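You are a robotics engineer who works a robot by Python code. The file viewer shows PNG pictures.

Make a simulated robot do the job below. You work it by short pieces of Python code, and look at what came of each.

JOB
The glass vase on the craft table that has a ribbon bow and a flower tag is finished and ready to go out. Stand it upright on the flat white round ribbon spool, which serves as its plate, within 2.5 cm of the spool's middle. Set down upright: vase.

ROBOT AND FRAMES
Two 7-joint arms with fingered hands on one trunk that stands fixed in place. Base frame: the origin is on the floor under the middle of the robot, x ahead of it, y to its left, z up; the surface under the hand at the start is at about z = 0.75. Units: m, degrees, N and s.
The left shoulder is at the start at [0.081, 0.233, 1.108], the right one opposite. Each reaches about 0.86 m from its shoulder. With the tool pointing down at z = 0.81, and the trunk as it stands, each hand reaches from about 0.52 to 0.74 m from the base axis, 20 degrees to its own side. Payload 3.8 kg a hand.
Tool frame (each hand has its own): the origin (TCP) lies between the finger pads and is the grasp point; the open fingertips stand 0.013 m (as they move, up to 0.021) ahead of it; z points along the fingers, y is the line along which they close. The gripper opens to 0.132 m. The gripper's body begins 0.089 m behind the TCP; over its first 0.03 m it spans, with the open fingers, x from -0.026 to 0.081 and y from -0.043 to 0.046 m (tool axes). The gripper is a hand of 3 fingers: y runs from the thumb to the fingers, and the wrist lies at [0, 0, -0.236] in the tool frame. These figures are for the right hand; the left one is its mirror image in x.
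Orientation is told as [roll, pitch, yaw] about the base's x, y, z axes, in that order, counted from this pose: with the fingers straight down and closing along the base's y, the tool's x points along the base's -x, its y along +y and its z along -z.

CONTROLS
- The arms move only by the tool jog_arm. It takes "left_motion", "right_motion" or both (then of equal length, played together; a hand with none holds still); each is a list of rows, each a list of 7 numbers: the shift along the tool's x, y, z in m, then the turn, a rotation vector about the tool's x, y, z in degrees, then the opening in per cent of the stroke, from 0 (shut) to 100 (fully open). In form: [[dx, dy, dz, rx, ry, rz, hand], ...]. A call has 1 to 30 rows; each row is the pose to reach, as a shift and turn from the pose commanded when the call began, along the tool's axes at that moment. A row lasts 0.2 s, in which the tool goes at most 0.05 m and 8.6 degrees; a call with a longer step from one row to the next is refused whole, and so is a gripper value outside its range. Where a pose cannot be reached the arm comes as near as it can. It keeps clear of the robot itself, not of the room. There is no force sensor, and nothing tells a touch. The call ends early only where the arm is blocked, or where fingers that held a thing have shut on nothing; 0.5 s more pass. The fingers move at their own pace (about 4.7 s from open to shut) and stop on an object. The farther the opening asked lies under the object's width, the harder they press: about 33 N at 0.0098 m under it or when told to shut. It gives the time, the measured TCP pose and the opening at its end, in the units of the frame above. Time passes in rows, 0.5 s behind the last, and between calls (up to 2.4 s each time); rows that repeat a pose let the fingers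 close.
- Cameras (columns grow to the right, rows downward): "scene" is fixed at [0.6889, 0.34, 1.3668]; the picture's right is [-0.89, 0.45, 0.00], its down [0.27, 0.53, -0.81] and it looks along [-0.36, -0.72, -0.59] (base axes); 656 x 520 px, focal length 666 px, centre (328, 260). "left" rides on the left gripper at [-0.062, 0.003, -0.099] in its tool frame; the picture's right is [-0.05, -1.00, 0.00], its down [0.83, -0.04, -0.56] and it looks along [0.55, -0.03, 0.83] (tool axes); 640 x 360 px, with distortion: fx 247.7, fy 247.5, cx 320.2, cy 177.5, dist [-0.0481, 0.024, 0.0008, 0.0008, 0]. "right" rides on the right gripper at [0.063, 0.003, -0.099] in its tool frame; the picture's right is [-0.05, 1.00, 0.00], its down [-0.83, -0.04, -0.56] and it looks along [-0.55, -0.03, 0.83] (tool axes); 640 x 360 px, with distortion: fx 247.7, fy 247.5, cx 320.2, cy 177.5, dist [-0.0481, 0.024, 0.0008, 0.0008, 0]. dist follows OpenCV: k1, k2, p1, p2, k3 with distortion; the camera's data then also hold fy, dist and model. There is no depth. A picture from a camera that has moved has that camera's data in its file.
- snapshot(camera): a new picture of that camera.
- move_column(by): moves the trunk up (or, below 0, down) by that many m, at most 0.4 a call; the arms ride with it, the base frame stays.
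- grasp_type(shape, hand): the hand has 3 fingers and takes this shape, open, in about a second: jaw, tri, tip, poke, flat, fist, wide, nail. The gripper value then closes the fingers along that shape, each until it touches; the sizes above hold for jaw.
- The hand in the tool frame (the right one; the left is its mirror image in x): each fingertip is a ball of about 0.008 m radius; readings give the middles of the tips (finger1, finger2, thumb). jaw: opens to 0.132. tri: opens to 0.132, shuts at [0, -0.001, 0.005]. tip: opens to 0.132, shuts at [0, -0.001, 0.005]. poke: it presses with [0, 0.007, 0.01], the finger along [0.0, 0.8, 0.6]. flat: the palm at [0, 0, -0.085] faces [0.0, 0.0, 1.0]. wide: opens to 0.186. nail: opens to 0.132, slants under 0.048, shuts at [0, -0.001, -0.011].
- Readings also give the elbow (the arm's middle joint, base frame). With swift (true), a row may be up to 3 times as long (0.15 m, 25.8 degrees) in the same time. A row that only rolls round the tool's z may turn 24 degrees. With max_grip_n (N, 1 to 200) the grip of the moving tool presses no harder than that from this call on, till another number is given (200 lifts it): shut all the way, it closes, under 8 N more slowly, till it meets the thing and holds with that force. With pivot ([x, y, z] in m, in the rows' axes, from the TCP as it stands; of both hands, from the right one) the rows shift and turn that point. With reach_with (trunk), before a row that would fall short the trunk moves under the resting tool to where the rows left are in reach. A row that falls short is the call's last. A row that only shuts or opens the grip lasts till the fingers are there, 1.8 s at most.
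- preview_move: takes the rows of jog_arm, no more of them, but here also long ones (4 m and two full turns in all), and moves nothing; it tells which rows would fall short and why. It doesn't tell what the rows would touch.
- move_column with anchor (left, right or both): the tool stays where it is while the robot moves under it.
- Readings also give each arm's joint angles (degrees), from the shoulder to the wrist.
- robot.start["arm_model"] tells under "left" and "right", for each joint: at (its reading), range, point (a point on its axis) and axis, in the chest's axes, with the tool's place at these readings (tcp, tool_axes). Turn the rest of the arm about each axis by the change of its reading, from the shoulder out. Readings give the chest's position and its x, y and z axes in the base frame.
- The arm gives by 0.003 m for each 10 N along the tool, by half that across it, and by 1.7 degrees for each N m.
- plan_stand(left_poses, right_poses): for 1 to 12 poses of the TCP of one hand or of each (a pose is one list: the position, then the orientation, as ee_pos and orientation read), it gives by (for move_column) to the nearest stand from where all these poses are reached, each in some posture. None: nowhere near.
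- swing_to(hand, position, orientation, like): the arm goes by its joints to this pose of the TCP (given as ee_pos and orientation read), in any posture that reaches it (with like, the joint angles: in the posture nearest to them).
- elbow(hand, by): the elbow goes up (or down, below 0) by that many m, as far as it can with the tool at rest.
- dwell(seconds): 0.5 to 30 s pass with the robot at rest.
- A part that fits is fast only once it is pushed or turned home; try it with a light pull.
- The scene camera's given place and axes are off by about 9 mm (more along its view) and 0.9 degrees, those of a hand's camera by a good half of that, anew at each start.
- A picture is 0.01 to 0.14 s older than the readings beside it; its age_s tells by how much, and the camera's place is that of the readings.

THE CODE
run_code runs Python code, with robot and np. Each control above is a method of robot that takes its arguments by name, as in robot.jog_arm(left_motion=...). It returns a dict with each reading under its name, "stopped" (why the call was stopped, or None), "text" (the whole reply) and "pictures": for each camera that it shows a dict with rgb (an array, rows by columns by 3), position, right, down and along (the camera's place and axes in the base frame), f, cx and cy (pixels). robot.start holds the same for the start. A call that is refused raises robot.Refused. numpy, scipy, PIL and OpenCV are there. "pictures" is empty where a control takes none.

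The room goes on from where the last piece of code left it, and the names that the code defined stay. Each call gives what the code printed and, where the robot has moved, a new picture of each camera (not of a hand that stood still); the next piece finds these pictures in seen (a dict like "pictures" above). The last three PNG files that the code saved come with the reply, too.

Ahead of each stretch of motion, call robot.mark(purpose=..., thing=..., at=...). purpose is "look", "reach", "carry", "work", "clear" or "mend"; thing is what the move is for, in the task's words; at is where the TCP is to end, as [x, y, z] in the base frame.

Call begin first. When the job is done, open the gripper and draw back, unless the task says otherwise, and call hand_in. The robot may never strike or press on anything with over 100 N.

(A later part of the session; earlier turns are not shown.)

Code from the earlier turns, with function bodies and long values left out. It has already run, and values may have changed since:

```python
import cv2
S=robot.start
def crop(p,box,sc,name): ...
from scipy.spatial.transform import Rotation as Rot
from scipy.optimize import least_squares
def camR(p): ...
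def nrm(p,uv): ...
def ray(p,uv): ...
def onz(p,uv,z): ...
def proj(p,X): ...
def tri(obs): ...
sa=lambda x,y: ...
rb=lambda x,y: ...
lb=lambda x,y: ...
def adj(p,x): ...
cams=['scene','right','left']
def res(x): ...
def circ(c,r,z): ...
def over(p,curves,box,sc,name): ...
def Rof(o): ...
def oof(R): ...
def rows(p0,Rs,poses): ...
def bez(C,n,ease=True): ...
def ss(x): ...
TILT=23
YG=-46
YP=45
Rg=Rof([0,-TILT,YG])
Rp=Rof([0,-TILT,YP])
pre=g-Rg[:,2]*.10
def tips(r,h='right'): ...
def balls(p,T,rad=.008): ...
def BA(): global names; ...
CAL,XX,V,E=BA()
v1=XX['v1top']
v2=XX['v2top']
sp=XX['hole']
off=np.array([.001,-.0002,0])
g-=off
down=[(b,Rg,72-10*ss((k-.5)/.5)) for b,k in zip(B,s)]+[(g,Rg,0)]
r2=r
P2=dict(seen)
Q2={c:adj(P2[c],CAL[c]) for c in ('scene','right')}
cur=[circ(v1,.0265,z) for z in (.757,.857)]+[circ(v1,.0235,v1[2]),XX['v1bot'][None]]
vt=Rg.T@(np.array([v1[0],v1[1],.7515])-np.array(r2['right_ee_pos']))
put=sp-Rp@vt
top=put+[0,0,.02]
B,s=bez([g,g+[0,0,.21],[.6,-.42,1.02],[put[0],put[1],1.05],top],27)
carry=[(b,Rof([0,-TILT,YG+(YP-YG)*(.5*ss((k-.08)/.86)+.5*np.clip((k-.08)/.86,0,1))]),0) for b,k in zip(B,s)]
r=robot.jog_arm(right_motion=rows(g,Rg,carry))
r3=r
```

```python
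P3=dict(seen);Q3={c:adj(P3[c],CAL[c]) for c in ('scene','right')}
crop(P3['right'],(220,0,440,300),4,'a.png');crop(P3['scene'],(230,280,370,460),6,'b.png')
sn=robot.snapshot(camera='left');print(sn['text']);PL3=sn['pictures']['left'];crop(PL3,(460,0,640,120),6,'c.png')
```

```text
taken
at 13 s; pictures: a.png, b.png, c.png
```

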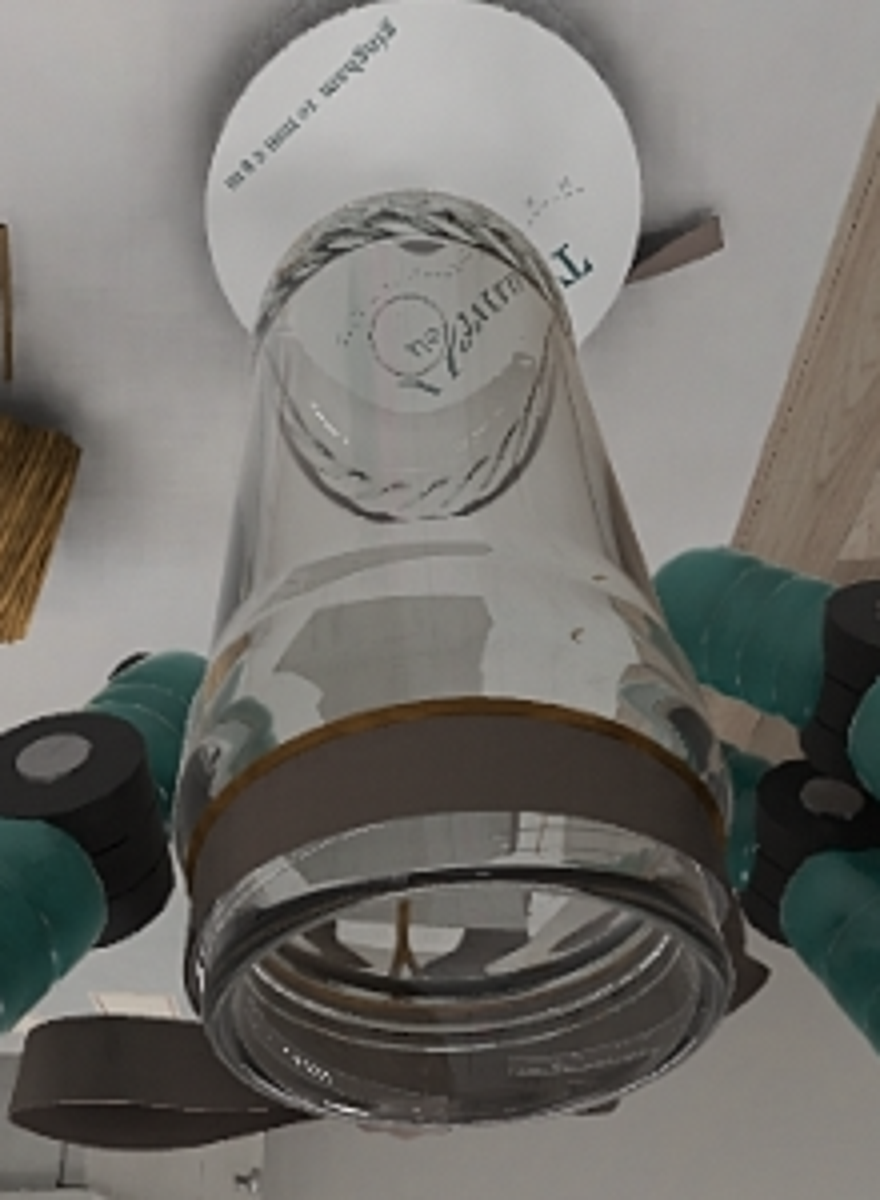

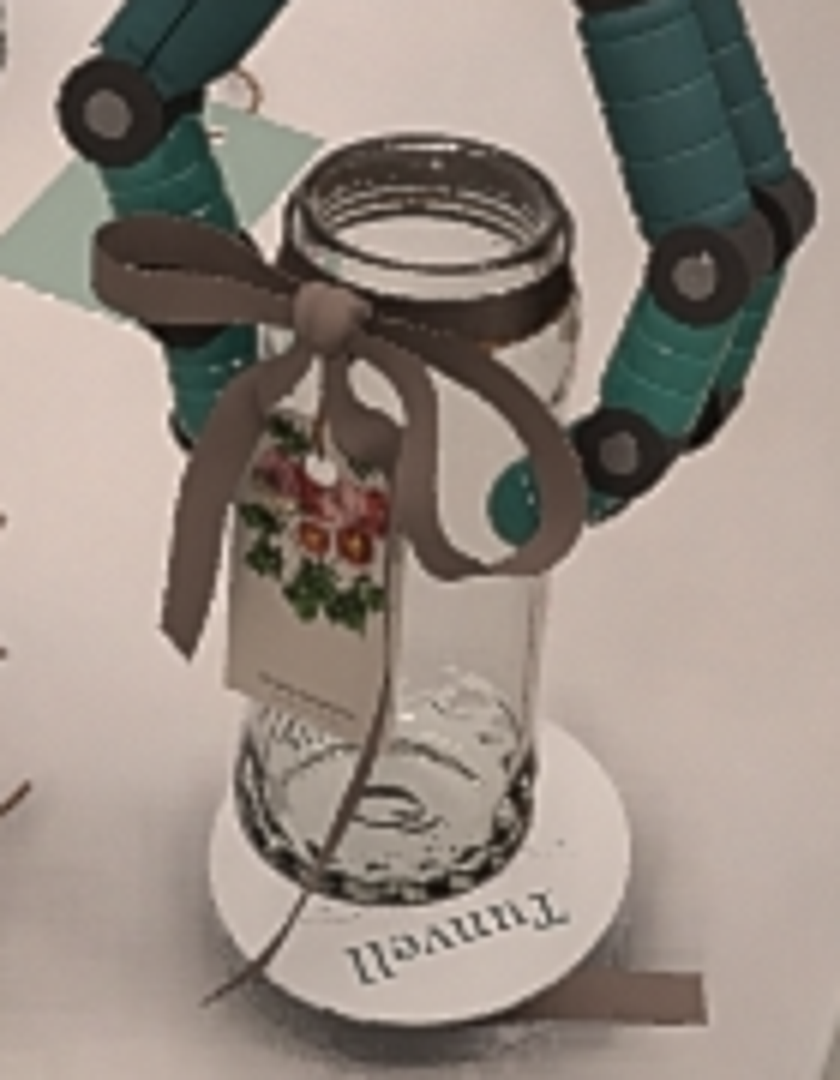

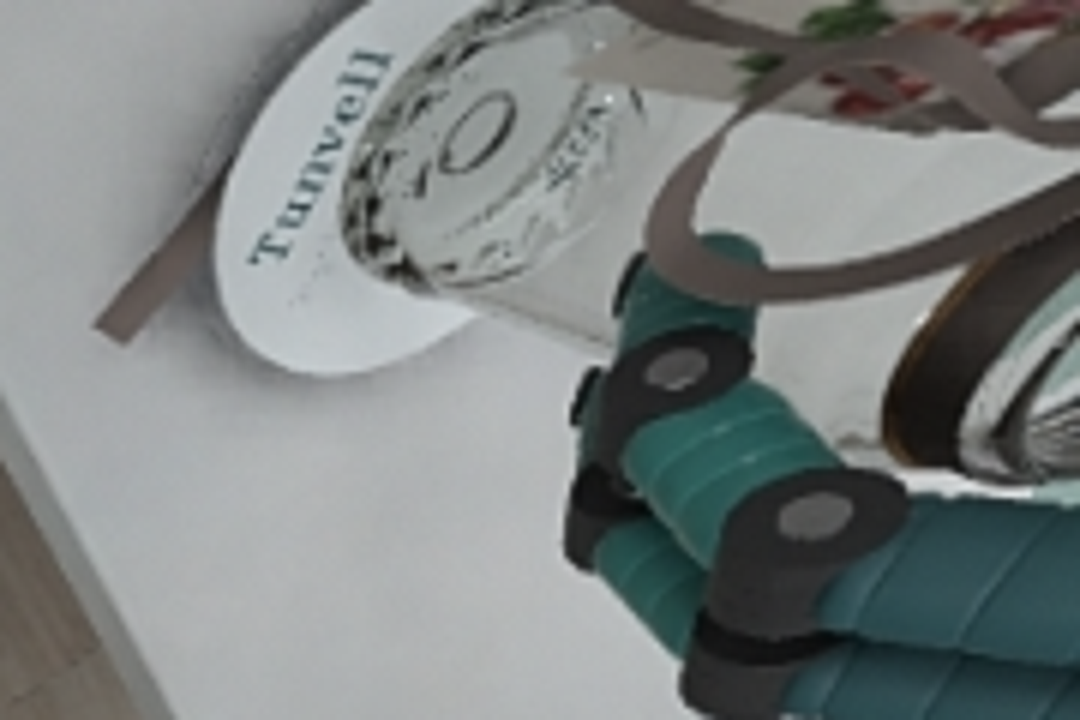

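```python
ra=lambda x,y:(220+x/4,y/4); sb=lambda x,y:(230+x/6,280+y/6); lc=lambda x,y:(460+x/6,y/6); r2a=lambda x,y:(220+x/4,20+y/4)
QL3=adj(PL3,CAL['left']);QL3['position']=QL3['position']+E['l1']
bot,e=tri([(Q3['right'],ra(408,335)),(Q3['scene'],sb(385,807)),(QL3,lc(478,132))]);print('bot',bot,e)
def ring(b,a,h,rad,n=360):
    u=np.cross(a,[1,0,0]);u/=np.linalg.norm(u);v=np.cross(a,u);t=np.linspace(0,2*np.pi,n)[:,None]
    return b+a*h+rad*(np.cos(t)*u+np.sin(t)*v)
def sdist(p,C,uv): return cv2.pointPolygonTest(proj(p,C).astype(np.float32).reshape(-1,1,2),(float(uv[0]),float(uv[1])),True)
def fitv(bots,rims,b0,rad=None):
    def f(x):
        b=x[:3];a=np.array([x[3],x[4],1]);a/=np.linalg.norm(a);r=[]
        for p,uv,sg in bots:r+=list((proj(p,b+a*.0018)[0]-uv)/sg)
        C=ring(b,a,.1285,x[5])
        for p,uv,sg in rims:r.append(sdist(p,C,uv)/sg)
        r.append((x[5]-.0228)/.0005)
        return np.array(r)
    def J(x):
        h=np.array([2e-4,2e-4,2e-4,2e-3,2e-3,1e-4]);return np.stack([(f(x+np.eye(6)[i]*h[i])-f(x-np.eye(6)[i]*h[i]))/2/h[i] for i in range(6)],1)
    s=least_squares(f,np.r_[b0,0,0,.0228],jac=J,x_scale=[.001,.001,.001,.01,.01,.001]);x=s.x;a=np.array([x[3],x[4],1]);a/=np.linalg.norm(a)
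    print('foot',x[:3],'axis',a,'tilt',np.degrees(np.arccos(a[2])),'r',x[5],'cost',s.cost);return x[:3],a
b2,a2=fitv([(Q2['right'],r2a(422,228),2),(Q2['scene'],(40+436/6,150+691/6),1)],[(Q2['right'],r2a(*u),1.5) for u in [(235,1050),(708,1040),(470,1095),(470,1003)]],[v1[0],v1[1],.7515])
b3,a3=fitv([(Q3['right'],ra(408,335),2),(Q3['scene'],sb(385,807),1),(QL3,lc(478,132),1)],
  [(Q3['right'],ra(*u),1.5) for u in [(203,1015),(733,985),(470,1123),(470,868)]]+[(Q3['scene'],sb(*u),.8) for u in [(297,198),(568,215),(432,134),(430,274)]],bot)
cur=[ring(b3,a3,.1285,.0228,60),ring(b3,a3,.005,.0268,60),ring(b3,a3,.106,.0265,60),circ(sp,.04,sp[2])]
over(Q3['right'],cur,(220,0,440,300),4,'a.png');over(Q3['scene'],cur,(230,280,370,460),6,'b.png');over(QL3,cur,(460,0,640,120),6,'c.png')
print('spool rib',tri([(Q3['right'],ra(722,230)),(Q3['scene'],sb(706,999)),(QL3,lc(109,336))]))
print('T',tri([(Q3['right'],ra(575,262)),(Q3['scene'],sb(548,912)),(QL3,lc(272,247))]))
```

```text
bot [ 0.4914 -0.126   0.7795] [np.float64(0.0018), np.float64(0.0007), np.float64(0.0018)]
foot [ 0.604  -0.5248  0.7524] axis [ 0.0064 -0.0027  1.    ] tilt 0.39850884831965916 r 0.022526324610817404 cost 0.9744014386699555
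foot [ 0.4918 -0.125   0.7806] axis [-0.1626 -0.1172  0.9797] tilt 11.561930992113552 r 0.02277776255310731 cost 8.738032765135259
spool rib (array([ 0.4478, -0.0822,  0.7506]), [np.float64(0.0013), np.float64(0.0001), np.float64(0.0013)])
T (array([ 0.4684, -0.1048,  0.7618]), [np.float64(0.0021), np.float64(0.0004), np.float64(0.0018)])
at 13 s; pictures: a.png, b.png, c.png
```

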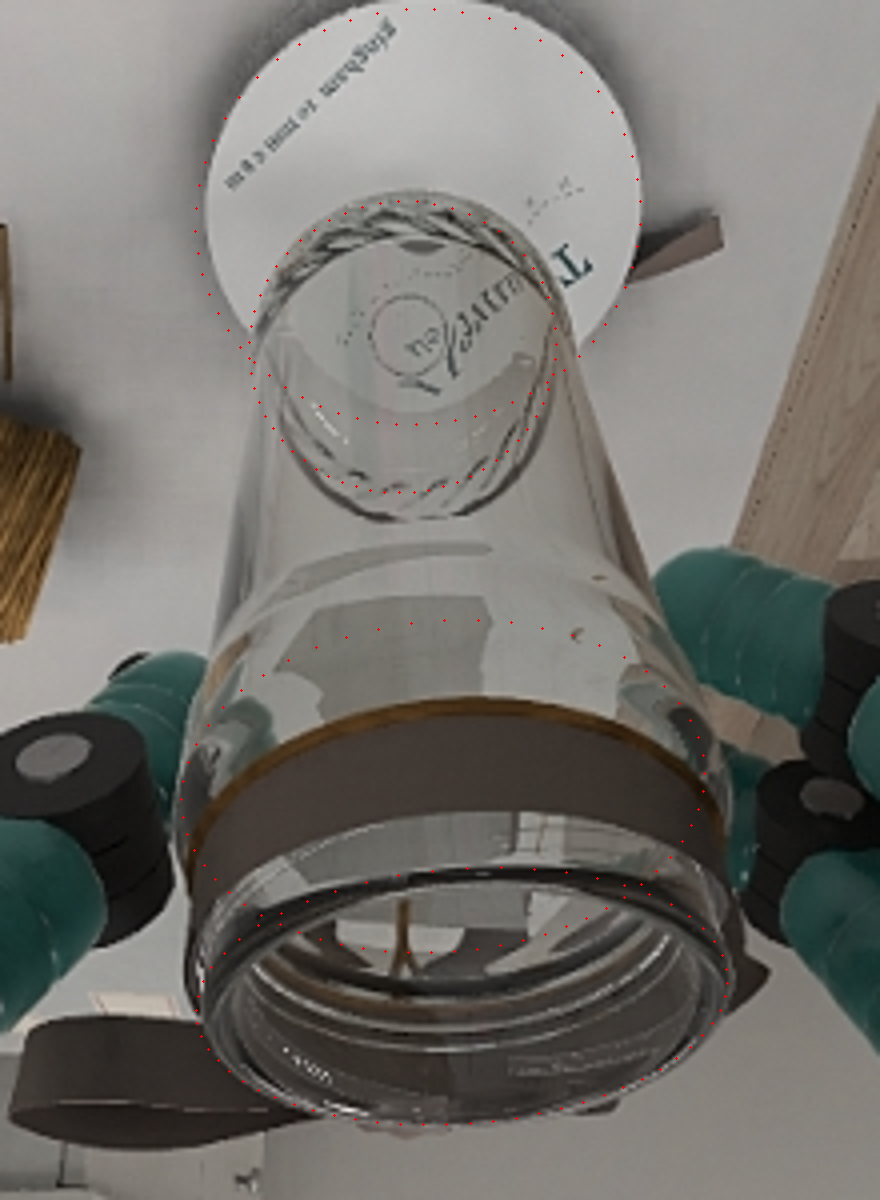

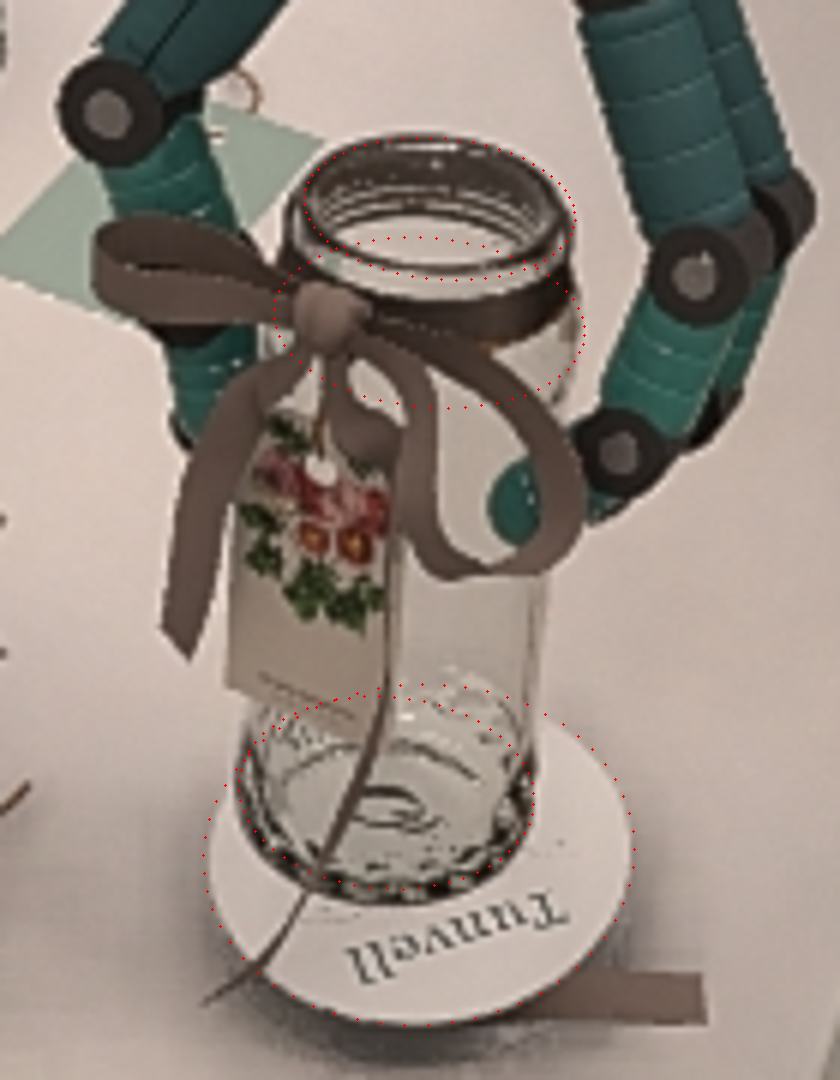

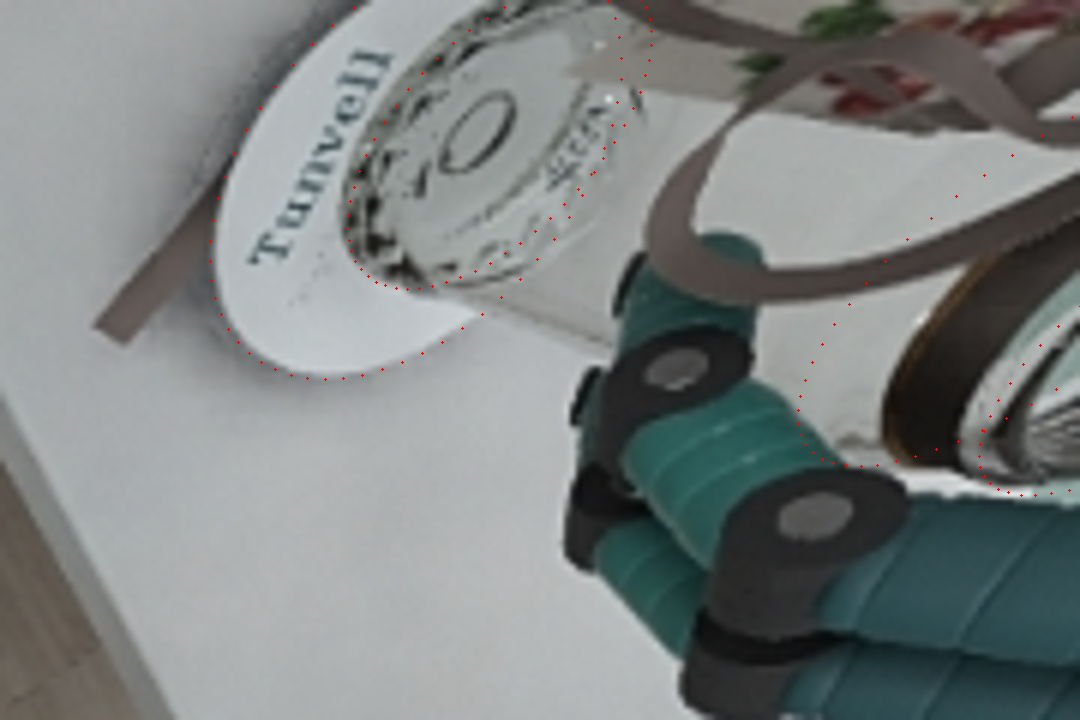

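```python
sn=robot.snapshot(camera='right');PR=sn['pictures']['right']
A=cv2.cvtColor(P3['right']['rgb'],cv2.COLOR_RGB2GRAY).astype(np.float32);Bq=cv2.cvtColor(PR['rgb'],cv2.COLOR_RGB2GRAY).astype(np.float32)
print('shift',cv2.phaseCorrelate(A[160:295,255:410],Bq[160:295,255:410]), r3['pictures'].keys())
if 'right' in r3['pictures']:
    C=cv2.cvtColor(r3['pictures']['right']['rgb'],cv2.COLOR_RGB2GRAY).astype(np.float32);print(cv2.phaseCorrelate(C[160:295,255:410],Bq[160:295,255:410]))
# align the right camera to the spool, then refit
q=dict(Q3['right']);q['position']=q['position']+Rp@[0,-.0012,0]+np.array([.707,.707,0])*.001
b3,a3=fitv([(q,ra(408,335),1.5),(Q3['scene'],sb(385,807),1),(QL3,lc(478,132),1)],
  [(q,ra(*u),1.5) for u in [(203,1015),(733,985),(470,1123),(470,868)]]+[(Q3['scene'],sb(*u),.8) for u in [(297,198),(568,215),(432,134),(430,274)]],bot)
ax=np.cross(a3,[0,0,1]);rv=ax/np.linalg.norm(ax)*np.arccos(a3[2])
p3=np.array(r3['right_ee_pos'])+(q['position']-Q3['right']['position'])
def setdown(dyaw,zend,n=9):
    out=[]
    for u in np.arange(1,n+1)/n:
        k=ss(u/.75);D=Rot.from_euler('z',dyaw*k,degrees=True).as_matrix()@Rot.from_rotvec(rv*k).as_matrix()
        foot=np.r_[b3[:2]+(sp[:2]-b3[:2])*k,b3[2]+(zend-b3[2])*ss(u)]
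        out.append((foot+D@(p3-b3)+(top-p3),D@Rp,0))
    return out
for dy in (0,10,20):
    sd_=setdown(dy,.7635);e=sd_[-1];print(dy,e[0],oof(e[1]))
    print(robot.preview_move(right_motion=rows(top,Rp,sd_+[(e[0]-Rp[:,2]*.06,e[1],0),(e[0]-Rp[:,2]*.13,e[1],0)]))['text'])
```

```text
shift ((-0.0011043930322642836, 0.5030904611135014), 0.9972950341304143) dict_keys([])
foot [ 0.4917 -0.1255  0.7806] axis [-0.1564 -0.1179  0.9806] tilt 11.29477646079981 r 0.022645156721948542 cost 5.186312967566669
0 [ 0.4882 -0.1219  0.8512] [  1.597  -11.8081  44.52  ]
right hand would fall short: row 5, 6, 7, 8, 9, 10 (row 5: joint 1, 2 at its end (1 is at the shoulder); short by 0.006 m and 4.0 degrees; another posture of the arm reaches the last pose; with reach_with the robot looks for a place from which the rows are in reach)
right fingertips at the last pose, as now bent (base frame): [[0.422, -0.143, 0.965], [0.442, -0.129, 0.97], [0.476, -0.18, 0.967]]
10 [ 0.487  -0.1211  0.8512] [  1.597  -11.8081  54.52  ]
right hand would fall short: row 5, 6, 7, 8, 9, 10 (row 5: joint 1, 2 at its end (1 is at the shoulder); short by 0.006 m and 4.0 degrees; another posture of the arm reaches the last pose; with reach_with the robot looks for a place from which the rows are in reach)
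right fingertips at the last pose, as now bent (base frame): [[0.419, -0.147, 0.965], [0.436, -0.131, 0.97], [0.478, -0.175, 0.967]]
20 [ 0.4857 -0.1205  0.8512] [  1.597  -11.8081  64.52  ]
right hand would fall short: row 5, 6, 7, 8, 9, 10 (row 5: joint 1, 2 at its end (1 is at the shoulder); short by 0.006 m and 6.0 degrees; another posture of the arm reaches the last pose; with reach_with the robot looks for a place from which the rows are in reach)
right fingertips at the last pose, as now bent (base frame): [[0.417, -0.153, 0.965], [0.43, -0.133, 0.97], [0.48, -0.169, 0.967]]
at 13 s; pictures: scene
```

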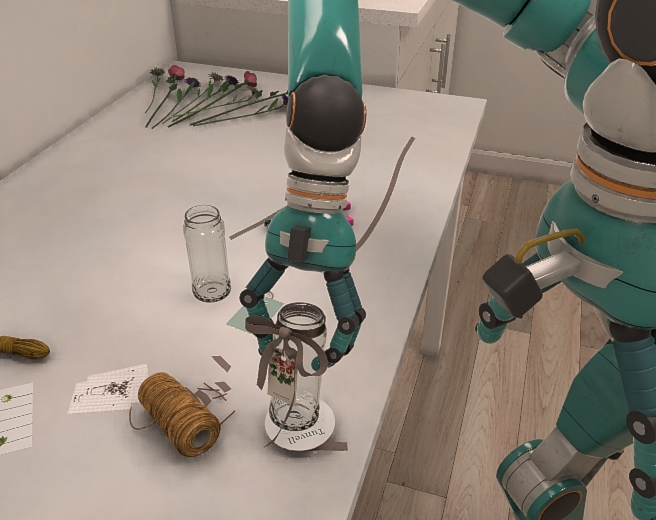

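```python
M=S['arm_model']['right'];at=np.array(M['at']);rng=np.array(M['range']);PT=np.array(M['point']);AX=np.array(M['axis'])
def fk(qd,cp,cR):
    R=np.eye(3);t=np.zeros(3)
    for i in range(7):
        if i==3: el=R@PT[3]+t
        Ri=Rot.from_rotvec(AX[i]/np.linalg.norm(AX[i])*np.radians(qd[i]-at[i])).as_matrix()
        t=t+R@(PT[i]-Ri@PT[i]);R=R@Ri
    return cp+cR@(R@M['tcp']+t),cR@R@np.array(M['tool_axes']).T,cp+cR@el
cp=np.array(r3['chest position']);cR=np.array(r3['chest axes']).T;q3=np.array(r3['right_joint angles'])
a=fk(q3,cp,cR);print(a[0],oof(a[1]),a[2],r3['right_ee_pos'],r3['right_elbow']);dm=a[0]-np.array(r3['right_ee_pos'])
def ik(p,R,q0,j,val,cp=cp,cR=cR):
    def f(qd):
        a=fk(qd,cp,cR);return np.r_[(a[0]-dm-p)*100,Rot.from_matrix(a[1]@R.T).as_rotvec()*30,(qd[j]-val)]
    s=least_squares(f,q0);return s.x,s.cost
e=setdown(0,.7635)[-1]
for nm,(p,R) in dict(now=(top,Rp),end=e[:2]).items():
    print(nm)
    qq=q3.copy()
    for v in range(-66,130,12):
        qq,c=ik(p,R,qq,0,v);print(qq.round(0),round(c,4),fk(qq,cp,cR)[2],((qq>=rng[:,0])&(qq<=rng[:,1])).all())
print(robot.plan_stand(right_poses=[list(e[0])+list(oof(e[1]))])['text'])
```

```text
[ 0.4826 -0.1292  0.8707] [ -0.0788 -23.1634  45.0372] [ 0.2792 -0.4185  1.231 ] [0.4814, -0.1294, 0.8694] [0.2785, -0.4186, 1.2295]
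now
[-66. 142.  89. 116. -95.  53. 117.] 0.0 [ 0.2807 -0.4493  1.165 ] True
[-54. 143.  75. 116. -91.  47. 118.] 0.0 [ 0.2807 -0.4376  1.196 ] True
[-42. 146.  60. 117. -86.  39. 118.] 0.0 [ 0.2797 -0.4196  1.2286] True
[-30. 151.  45. 117. -78.  29. 115.] 0.0 [ 0.2771 -0.3895  1.2656] False
[-18. 163.  28. 118. -54.  15.  99.] 0.0 [ 0.2704 -0.3296  1.3099] False
[ -6. 198.   0. 120.  78.  29. -15.] 0.6547 [ 0.2379 -0.1445  1.3348] False
[  4. 203.   0. 127.  79.  29. -12.] 18.6062 [ 0.1889 -0.1178  1.354 ] False
[ 14. 217.   0. 134.  87.  37. -10.] 57.1238 [ 0.1236 -0.0473  1.336 ] False
[ 34. 387.  -0. 138. 223. 104.  85.] 56.1079 [ 0.157  -0.369   0.8019] False
[ 44. 381.  -0. 132. 219. 117.  84.] 19.1859 [ 0.2125 -0.321   0.8068] False
[ 55. 378.  -0. 125. 217. 126.  85.] 1.0167 [ 0.263  -0.2907  0.8303] False
[ 66. 341.  27. 124. 161. 135.  31.] 0.0 [ 0.2518 -0.0907  0.8614] False
[ 78. 328.  46. 125. 140. 127.  12.] 0.0 [ 0.2443 -0.0242  0.9137] False
[ 90. 322.  62. 125. 131. 119.   3.] 0.0 [0.2415 0.0076 0.9559] False
[102. 319.  77. 125. 126. 113.  -3.] 0.0 [0.2405 0.0264 0.9928] False
[114. 318.  92. 125. 122. 107.  -8.] 0.0 [0.2407 0.0385 1.028 ] False
[126. 319. 106. 125. 119. 100. -12.] 0.0 [0.242  0.0457 1.0649] False
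end
[-66. 151.  90. 105. -86.  64. 112.] 0.0 [ 0.3121 -0.4105  1.1549] False
[-54. 152.  75. 105. -79.  56. 110.] 0.0 [ 0.3112 -0.3961  1.1924] False
[-42. 156.  59. 105. -70.  47. 107.] 0.0 [ 0.3081 -0.3722  1.2306] False
[-30. 163.  42. 106. -54.  36.  99.] 0.0 [ 0.3014 -0.3311  1.2715] False
[-18. 179.  21. 107.  -9.  24.  64.] 0.0 [ 0.285  -0.2427  1.3122] False
[ -7. 206.   0. 113.  58.  34.  11.] 4.5643 [ 0.2338 -0.1032  1.3173] False
[  3. 213.   0. 121.  65.  36.   8.] 31.4244 [ 0.1814 -0.067   1.328 ] False
[ 14. 233.   0. 129.  81.  46.   5.] 75.3971 [0.1078 0.0144 1.2771] False
[ 34. 339.   0. 135. 161. 118.  42.] 87.5888 [ 0.1162 -0.1092  0.7938] False
[ 46. 367.  -0. 127. 200. 127.  72.] 37.9554 [ 0.2078 -0.2469  0.7932] False
[ 56. 370.  -0. 119. 204. 133.  77.] 6.8385 [ 0.2606 -0.2448  0.8237] False
[ 66. 394. -18. 113. 236. 119. 103.] 0.0 [ 0.3153 -0.3474  0.9005] False
[ 78. 414. -41. 114. 254.  97. 114.] 0.0 [ 0.3315 -0.4166  0.9981] False
[ 90. 422. -59. 114. 261.  83. 117.] 0.0 [ 0.3367 -0.4321  1.0633] False
[102. 426. -75. 115. 266.  73. 118.] 0.0 [ 0.3387 -0.4321  1.1143] False
[114. 427. -90. 115. 271.  64. 118.] 0.0 [ 0.3392 -0.4236  1.1587] False
[ 126.  426. -106.  115.  276.   55.  118.] 0.0 [ 0.3386 -0.4073  1.201 ] False
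by: 0.0
at 13 s; pictures: scene
```

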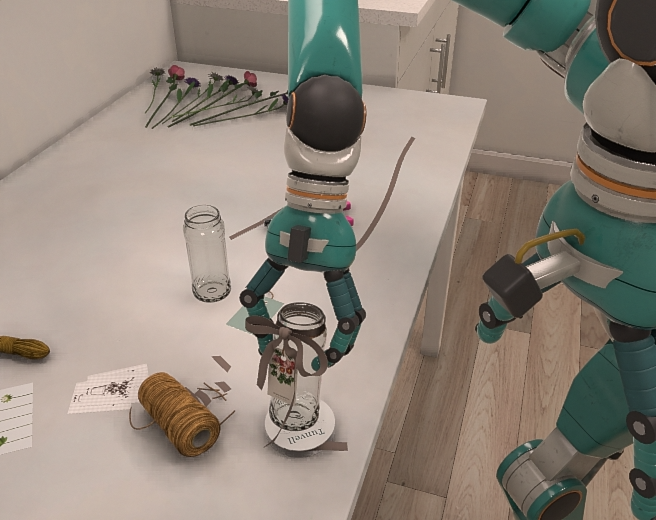

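```python
for dy in (0,15,30):
  e=setdown(dy,.7635)[-1]
  for dz,bow in ((.06,0),(0,0),(-.05,0),(-.1,0),(-.15,0),(-.2,0),(0,4),(0,8),(0,-8)):
    Rb=Rot.from_euler('y',bow,degrees=True).as_matrix();hip=cp-cR[:,2]*.4
    c2=hip+Rb@(cp-hip)+[0,0,dz]
    print(dy,dz,bow,(c2-cp).round(3),[ik(e[0],e[1],q3,0,v,c2,Rb@cR)[0][1].round(1) for v in (-62,-50,-40)])
sd_=setdown(0,.7635)
try: print(robot.preview_move(right_motion=rows(top,Rp,sd_),reach_with='trunk')['text'])
except Exception as ex: print(ex)
print(robot.preview_move(right_motion=rows(top,Rp,sd_))['text'])
```

```text
0 0.06 0 [0.   0.   0.06] [np.float64(155.4), np.float64(159.1), np.float64(165.1)]
0 0 0 [0. 0. 0.] [np.float64(151.4), np.float64(153.2), np.float64(156.7)]
0 -0.05 0 [ 0.    0.   -0.05] [np.float64(149.6), np.float64(150.2), np.float64(152.2)]
0 -0.1 0 [ 0.   0.  -0.1] [np.float64(149.1), np.float64(148.6), np.float64(149.6)]
0 -0.15 0 [ 0.    0.   -0.15] [np.float64(150.0), np.float64(148.4), np.float64(148.5)]
0 -0.2 0 [ 0.   0.  -0.2] [np.float64(152.5), np.float64(149.5), np.float64(148.9)]
0 0 4 [ 0.025  0.    -0.013] [np.float64(147.6), np.float64(148.3), np.float64(150.3)]
0 0 8 [ 0.049  0.    -0.027] [np.float64(144.6), np.float64(144.3), np.float64(145.3)]
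0 0 -8 [-0.052  0.     0.02 ] [np.float64(161.7), np.float64(167.1), np.float64(176.3)]
15 0.06 0 [0.   0.   0.06] [np.float64(155.5), np.float64(159.2), np.float64(165.4)]
15 0 0 [0. 0. 0.] [np.float64(151.5), np.float64(153.3), np.float64(156.9)]
15 -0.05 0 [ 0.    0.   -0.05] [np.float64(149.7), np.float64(150.3), np.float64(152.5)]
15 -0.1 0 [ 0.   0.  -0.1] [np.float64(149.2), np.float64(148.7), np.float64(149.9)]
15 -0.15 0 [ 0.    0.   -0.15] [np.float64(150.1), np.float64(148.5), np.float64(148.8)]
15 -0.2 0 [ 0.   0.  -0.2] [np.float64(152.6), np.float64(149.7), np.float64(149.1)]
15 0 4 [ 0.025  0.    -0.013] [np.float64(147.5), np.float64(148.2), np.float64(150.4)]
15 0 8 [ 0.049  0.    -0.027] [np.float64(144.4), np.float64(144.2), np.float64(145.2)]
15 0 -8 [-0.052  0.     0.02 ] [np.float64(162.2), np.float64(167.8), np.float64(177.7)]
30 0.06 0 [0.   0.   0.06] [np.float64(156.0), np.float64(159.9), np.float64(166.3)]
30 0 0 [0. 0. 0.] [np.float64(152.1), np.float64(154.0), np.float64(157.7)]
30 -0.05 0 [ 0.    0.   -0.05] [np.float64(150.3), np.float64(151.0), np.float64(153.3)]
30 -0.1 0 [ 0.   0.  -0.1] [np.float64(149.8), np.float64(149.4), np.float64(150.6)]
30 -0.15 0 [ 0.    0.   -0.15] [np.float64(150.7), np.float64(149.2), np.float64(149.6)]
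30 -0.2 0 [ 0.   0.  -0.2] [np.float64(153.3), np.float64(150.4), np.float64(149.9)]
30 0 4 [ 0.025  0.    -0.013] [np.float64(148.0), np.float64(148.7), np.float64(150.9)]
30 0 8 [ 0.049  0.    -0.027] [np.float64(144.7), np.float64(144.5), np.float64(145.6)]
30 0 -8 [-0.052  0.     0.02 ] [np.float64(163.1), np.float64(169.1), np.float64(179.9)]
right hand would fall short: row 5, 6, 7, 8, 9 (row 5: joint 1, 2 at its end (1 is at the shoulder); short by 0.006 m and 4.0 degrees; another posture of the arm reaches the last pose; with reach_with the robot looks for a place from which the rows are in reach)
right fingertips at the last pose, as now bent (base frame): [[0.458, -0.107, 0.845], [0.478, -0.093, 0.85], [0.512, -0.144, 0.847]]
right hand would fall short: row 5, 6, 7, 8, 9 (row 5: joint 1, 2 at its end (1 is at the shoulder); short by 0.006 m and 4.0 degrees; another posture of the arm reaches the last pose; with reach_with the robot looks for a place from which the rows are in reach)
right fingertips at the last pose, as now bent (base frame): [[0.458, -0.107, 0.845], [0.478, -0.093, 0.85], [0.512, -0.144, 0.847]]
at 13 s; pictures: scene
```

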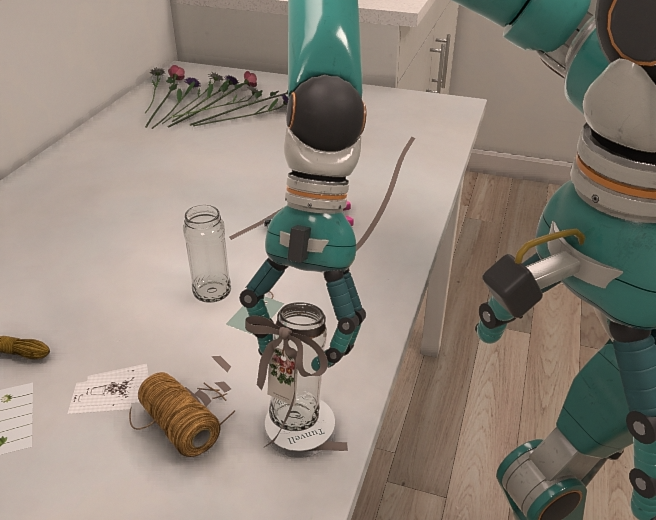

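```python
robot.mark(purpose="carry",thing="glass vase with ribbon bow and flower tag, onto the white ribbon spool",at=sd_[-1][0].tolist())
r=robot.move_column(by=-.07,anchor='right');print(r['text']);r4=r
```

```text
time: 14.9
left_ee_pos: [0.4204, 0.1402, 0.9639]
left_orientation: [0.1, 0.2, 0.0]
left_opening: 0.1321
left_shape: jaw
left_fingertips: [[-0.0115, 0.074, 0.0059], [0.0117, 0.074, 0.0047], [0.0009, -0.0749, 0.0049]]
left_joint angles: [112.9, 61.7, -42.4, 116.5, -71.2, 115.3, -4.3]
left_elbow: [0.3746, 0.4042, 1.0667]
right_ee_pos: [0.4811, -0.1294, 0.8697]
right_orientation: [-0.1, -23.2, 44.9]
right_opening: 0.0458
right_shape: jaw
right_fingertips: [[0.0118, 0.032, 0.005], [-0.0116, 0.0281, 0.0048], [0.0001, -0.0333, 0.0042]]
right_joint angles: [-28.5, 138.9, 66.1, 119.6, -77.9, 50.3, 114.6]
right_elbow: [0.2674, -0.4435, 1.1681]
trunk travel left (down, up): [-0.324, 0.157]
chest position: [0.0505, -0.0005, 1.025]
chest axes: [[0.8578, 0.0, -0.514], [0.0, 1.0, 0.0], [0.514, 0.0, 0.8578]]
at 15 s; pictures: scene, left
```

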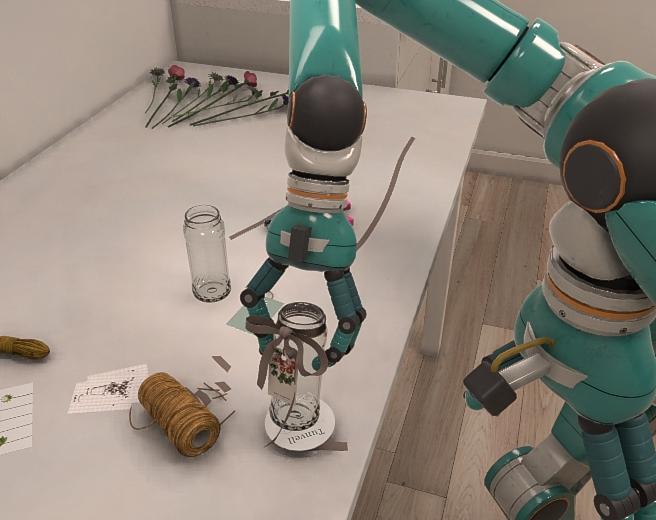

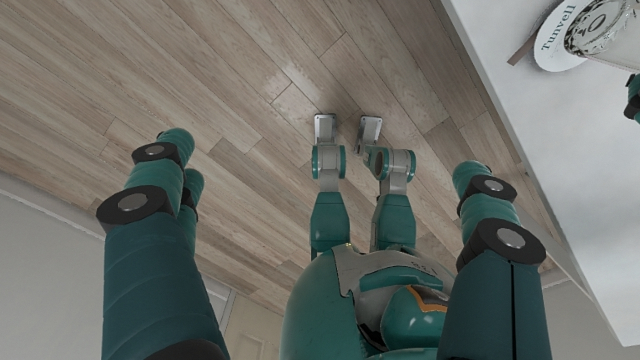

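```python
P4=dict(seen);P4['right']=robot.snapshot(camera='right')['pictures']['right'];Q4={c:adj(P4[c],CAL[c]) for c in cams}
cur=[ring(b3,a3,.1285,.0228,60),ring(b3,a3,.005,.0268,60),circ(sp,.04,sp[2])]
Q4['right']['position']=Q4['right']['position']+(q['position']-Q3['right']['position'])
over(Q4['right'],cur,(220,0,440,300),4,'a.png');over(Q4['scene'],cur,(230,280,370,460),6,'b.png');over(Q4['left'],cur,(490,0,640,120),6,'c.png')
e=sd_[-1]
print(robot.preview_move(right_motion=rows(top,Rp,sd_+[(e[0]-Rp[:,2]*.06,e[1],0),(e[0]-Rp[:,2]*.13,e[1],0)]))['text'])
print(robot.preview_move(right_motion=[[0]*7])['text'],tips(r4))
cp=np.array(r4['chest position']);cR=np.array(r4['chest axes']).T
print([ik(e[0],e[1],q3,0,v,cp,cR)[0][1].round(1) for v in (-62,-50,-40,-30)])
```

```text
every row is in reach
right fingertips at the last pose, as now bent (base frame): [[0.422, -0.142, 0.965], [0.442, -0.129, 0.97], [0.476, -0.18, 0.967]]
every row is in reach
right fingertips at the last pose, as now bent (base frame): [[0.453, -0.114, 0.86], [0.472, -0.101, 0.869], [0.506, -0.152, 0.866]] [[ 0.4522 -0.113   0.8604]
 [ 0.4702 -0.1006  0.8698]
 [ 0.5057 -0.1519  0.8659]]
[np.float64(147.3), np.float64(146.4), np.float64(147.0), np.float64(149.0)]
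at 15 s; pictures: scene, a.png, b.png, c.png
```

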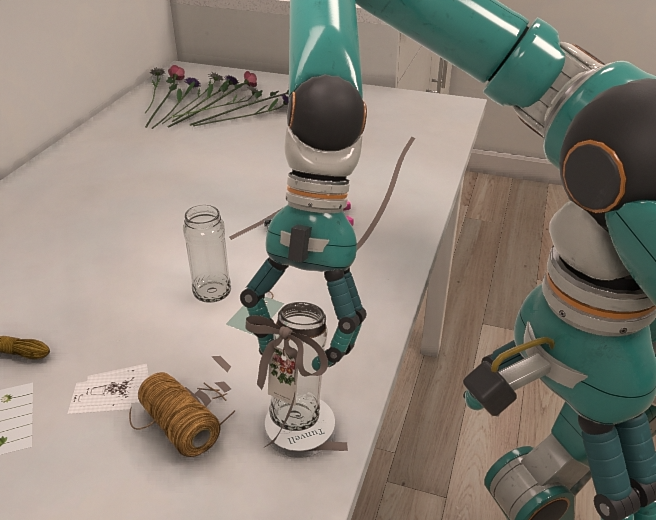

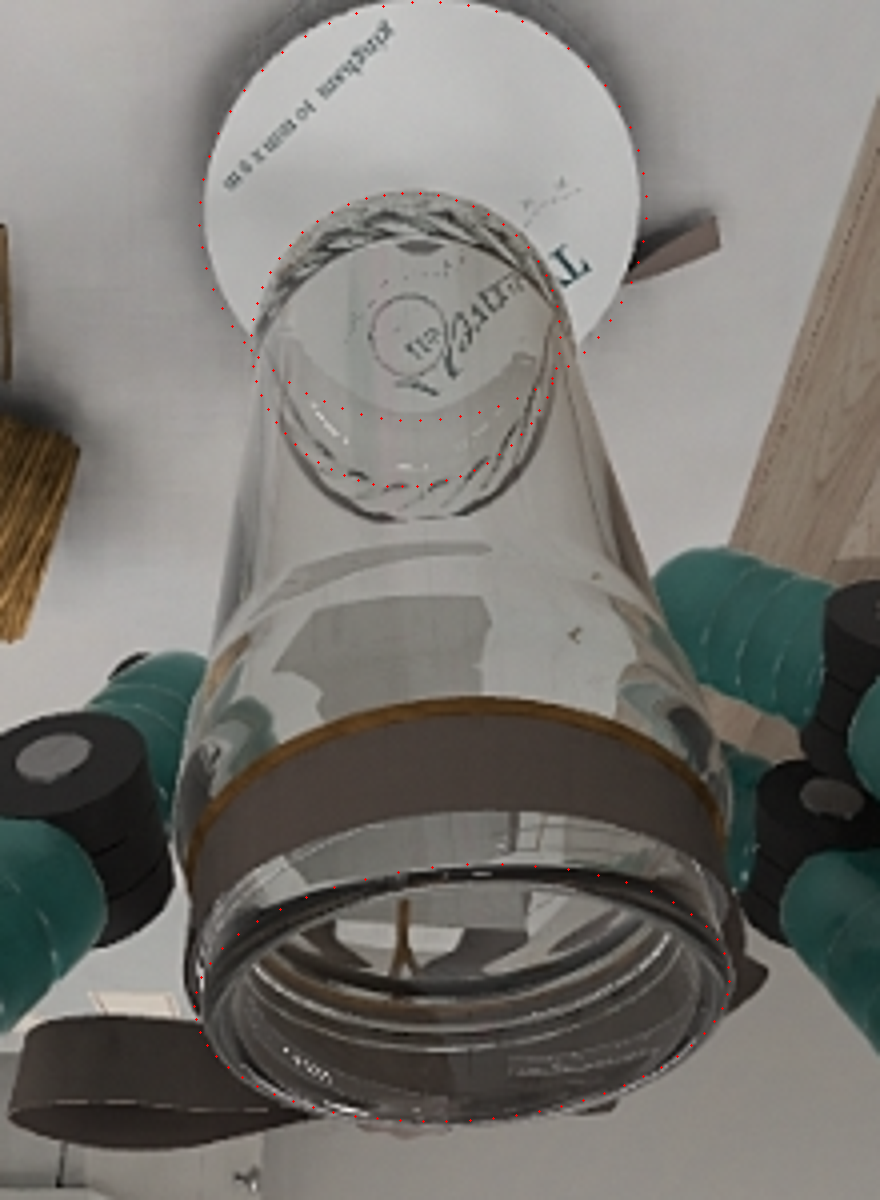

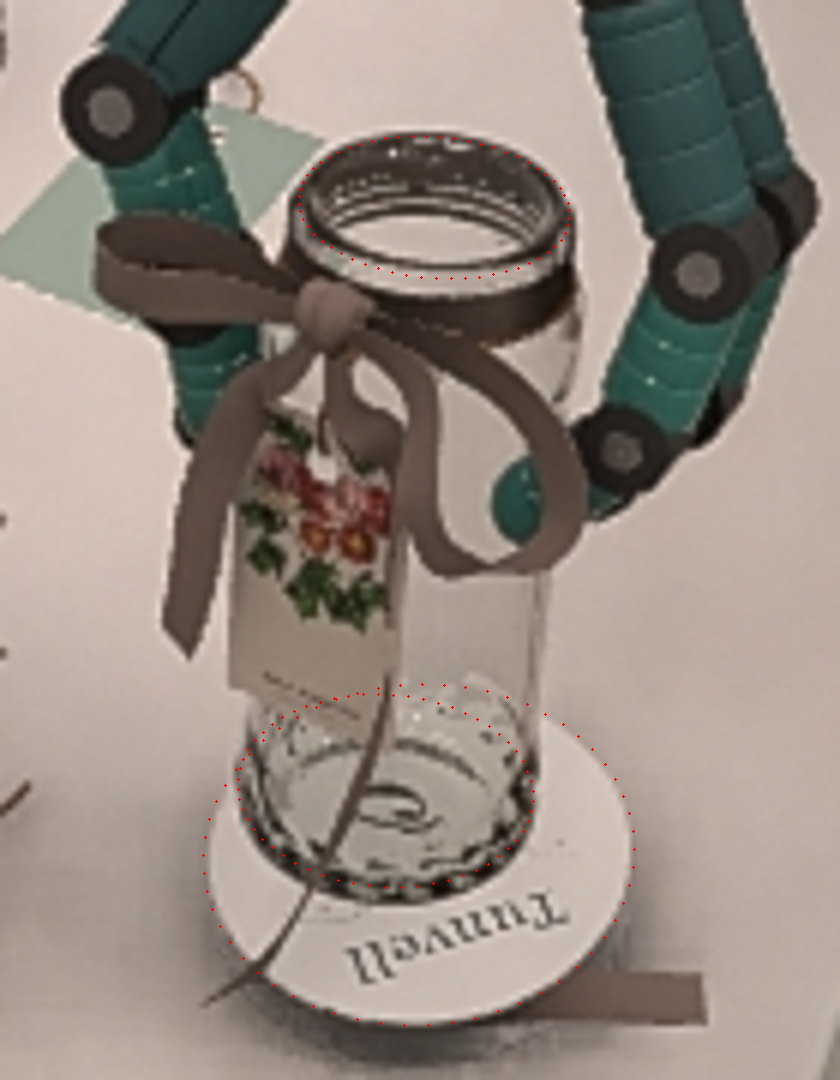

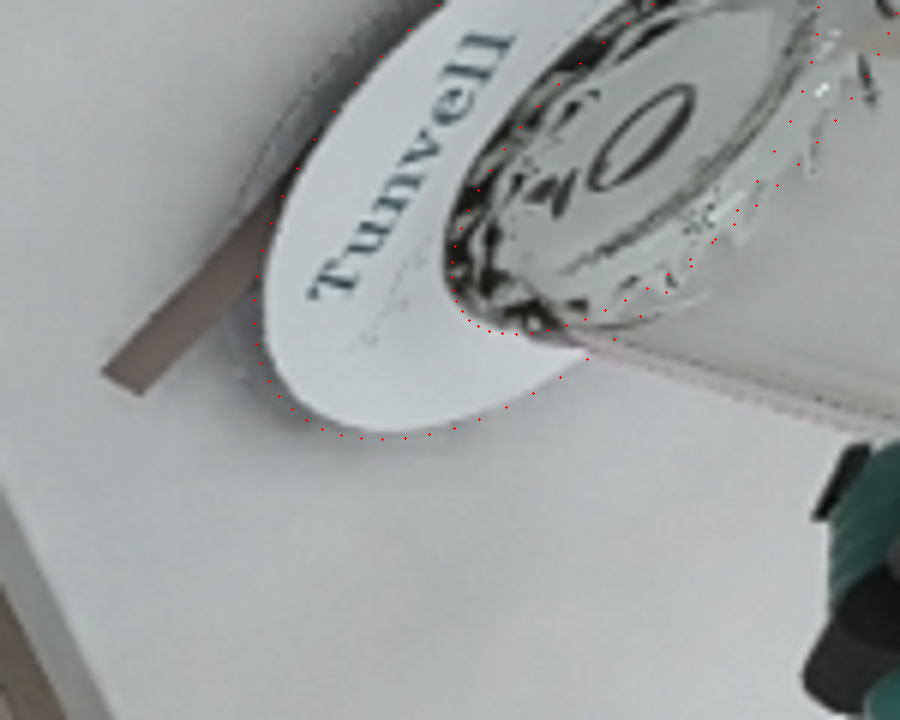

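```python
sd_=setdown(0,.7628,10)
sd_=[(p+np.array([-.001,-.001,0])*ss((i+1)/7),R,h) for i,(p,R,h) in enumerate(sd_)]
pe,Re,_=sd_[-1];print(pe,oof(Re))
robot.mark(purpose="carry",thing="glass vase with ribbon bow and flower tag, onto the white ribbon spool",at=pe.tolist())
r=robot.jog_arm(right_motion=rows(top,Rp,sd_));print(r['text']);r5=r
```

```text
[ 0.4872 -0.1229  0.8505] [  1.597  -11.8081  44.52  ]
time: 17.0
left_ee_pos: [0.4203, 0.1401, 0.9637]
left_orientation: [0.1, 0.2, 0.0]
left_opening: 0.1321
left_shape: jaw
left_fingertips: [[-0.0115, 0.074, 0.0059], [0.0117, 0.074, 0.0047], [0.0009, -0.0749, 0.0049]]
left_joint angles: [113.1, 61.7, -42.4, 116.4, -71.1, 115.3, -4.2]
left_elbow: [0.371, 0.4026, 1.0654]
right_ee_pos: [0.4862, -0.1215, 0.8521]
right_orientation: [1.6, -12.0, 44.6]
right_opening: 0.0458
right_shape: jaw
right_fingertips: [[0.0118, 0.032, 0.005], [-0.0116, 0.0281, 0.0048], [0.0001, -0.0333, 0.0042]]
right_joint angles: [-38.2, 146.5, 76.1, 108.8, -72.3, 63.5, 110.4]
right_elbow: [0.3041, -0.4087, 1.1511]
right joints allow a turn about the tool's z of: [60.0, -280.0]
trunk travel left (down, up): [-0.324, 0.157]
chest position: [0.052, 0.0003, 1.0245]
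chest axes: [[0.8571, 0.0, -0.5151], [0.0, 1.0, 0.0], [0.5151, 0.0, 0.8571]]
at 17 s; pictures: scene, right
```

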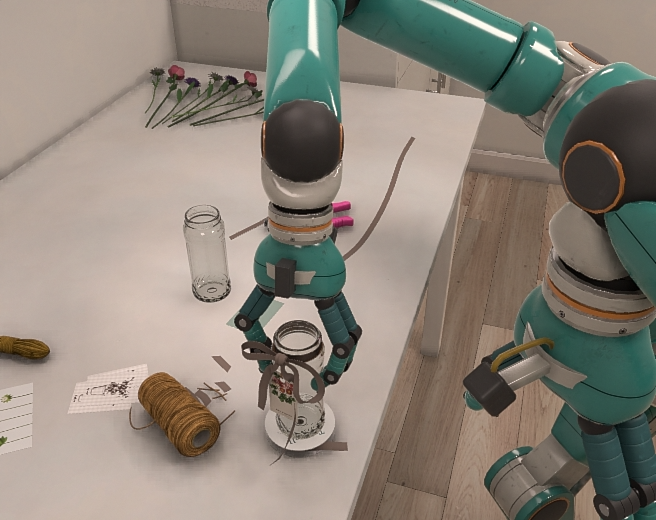

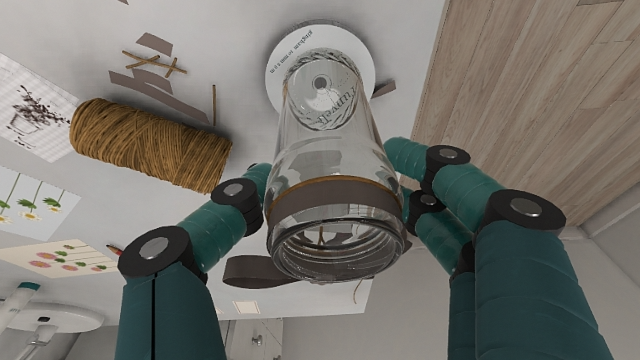

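```python
P5=dict(seen);P5['left']=robot.snapshot(camera='left')['pictures']['left'];Q5={c:adj(P5[c],CAL[c]) for c in cams}
Q5['right']['position']=Q5['right']['position']+(q['position']-Q3['right']['position'])
up=np.array([0,0,1.]);f0=sp+[-.001,0,0]
cur=[ring(f0,up,.1285,.0228,60),ring(f0,up,.005,.0268,60),circ(sp,.04,sp[2])]
over(Q5['right'],cur,(220,0,440,300),4,'a.png');over(Q5['scene'],cur,(230,300,370,480),6,'b.png');over(Q5['left'],cur,(490,0,640,120),6,'c.png')
G=lambda p:cv2.cvtColor(p['rgb'],cv2.COLOR_RGB2GRAY).astype(np.float32)
print(cv2.phaseCorrelate(G(P4['right'])[164:292,272:400],G(P5['right'])[164:292,272:400]))
```

```text
((0.3094384653860516, 0.8793240355359941), 0.8703272952698171)
at 17 s; pictures: a.png, b.png, c.png
```

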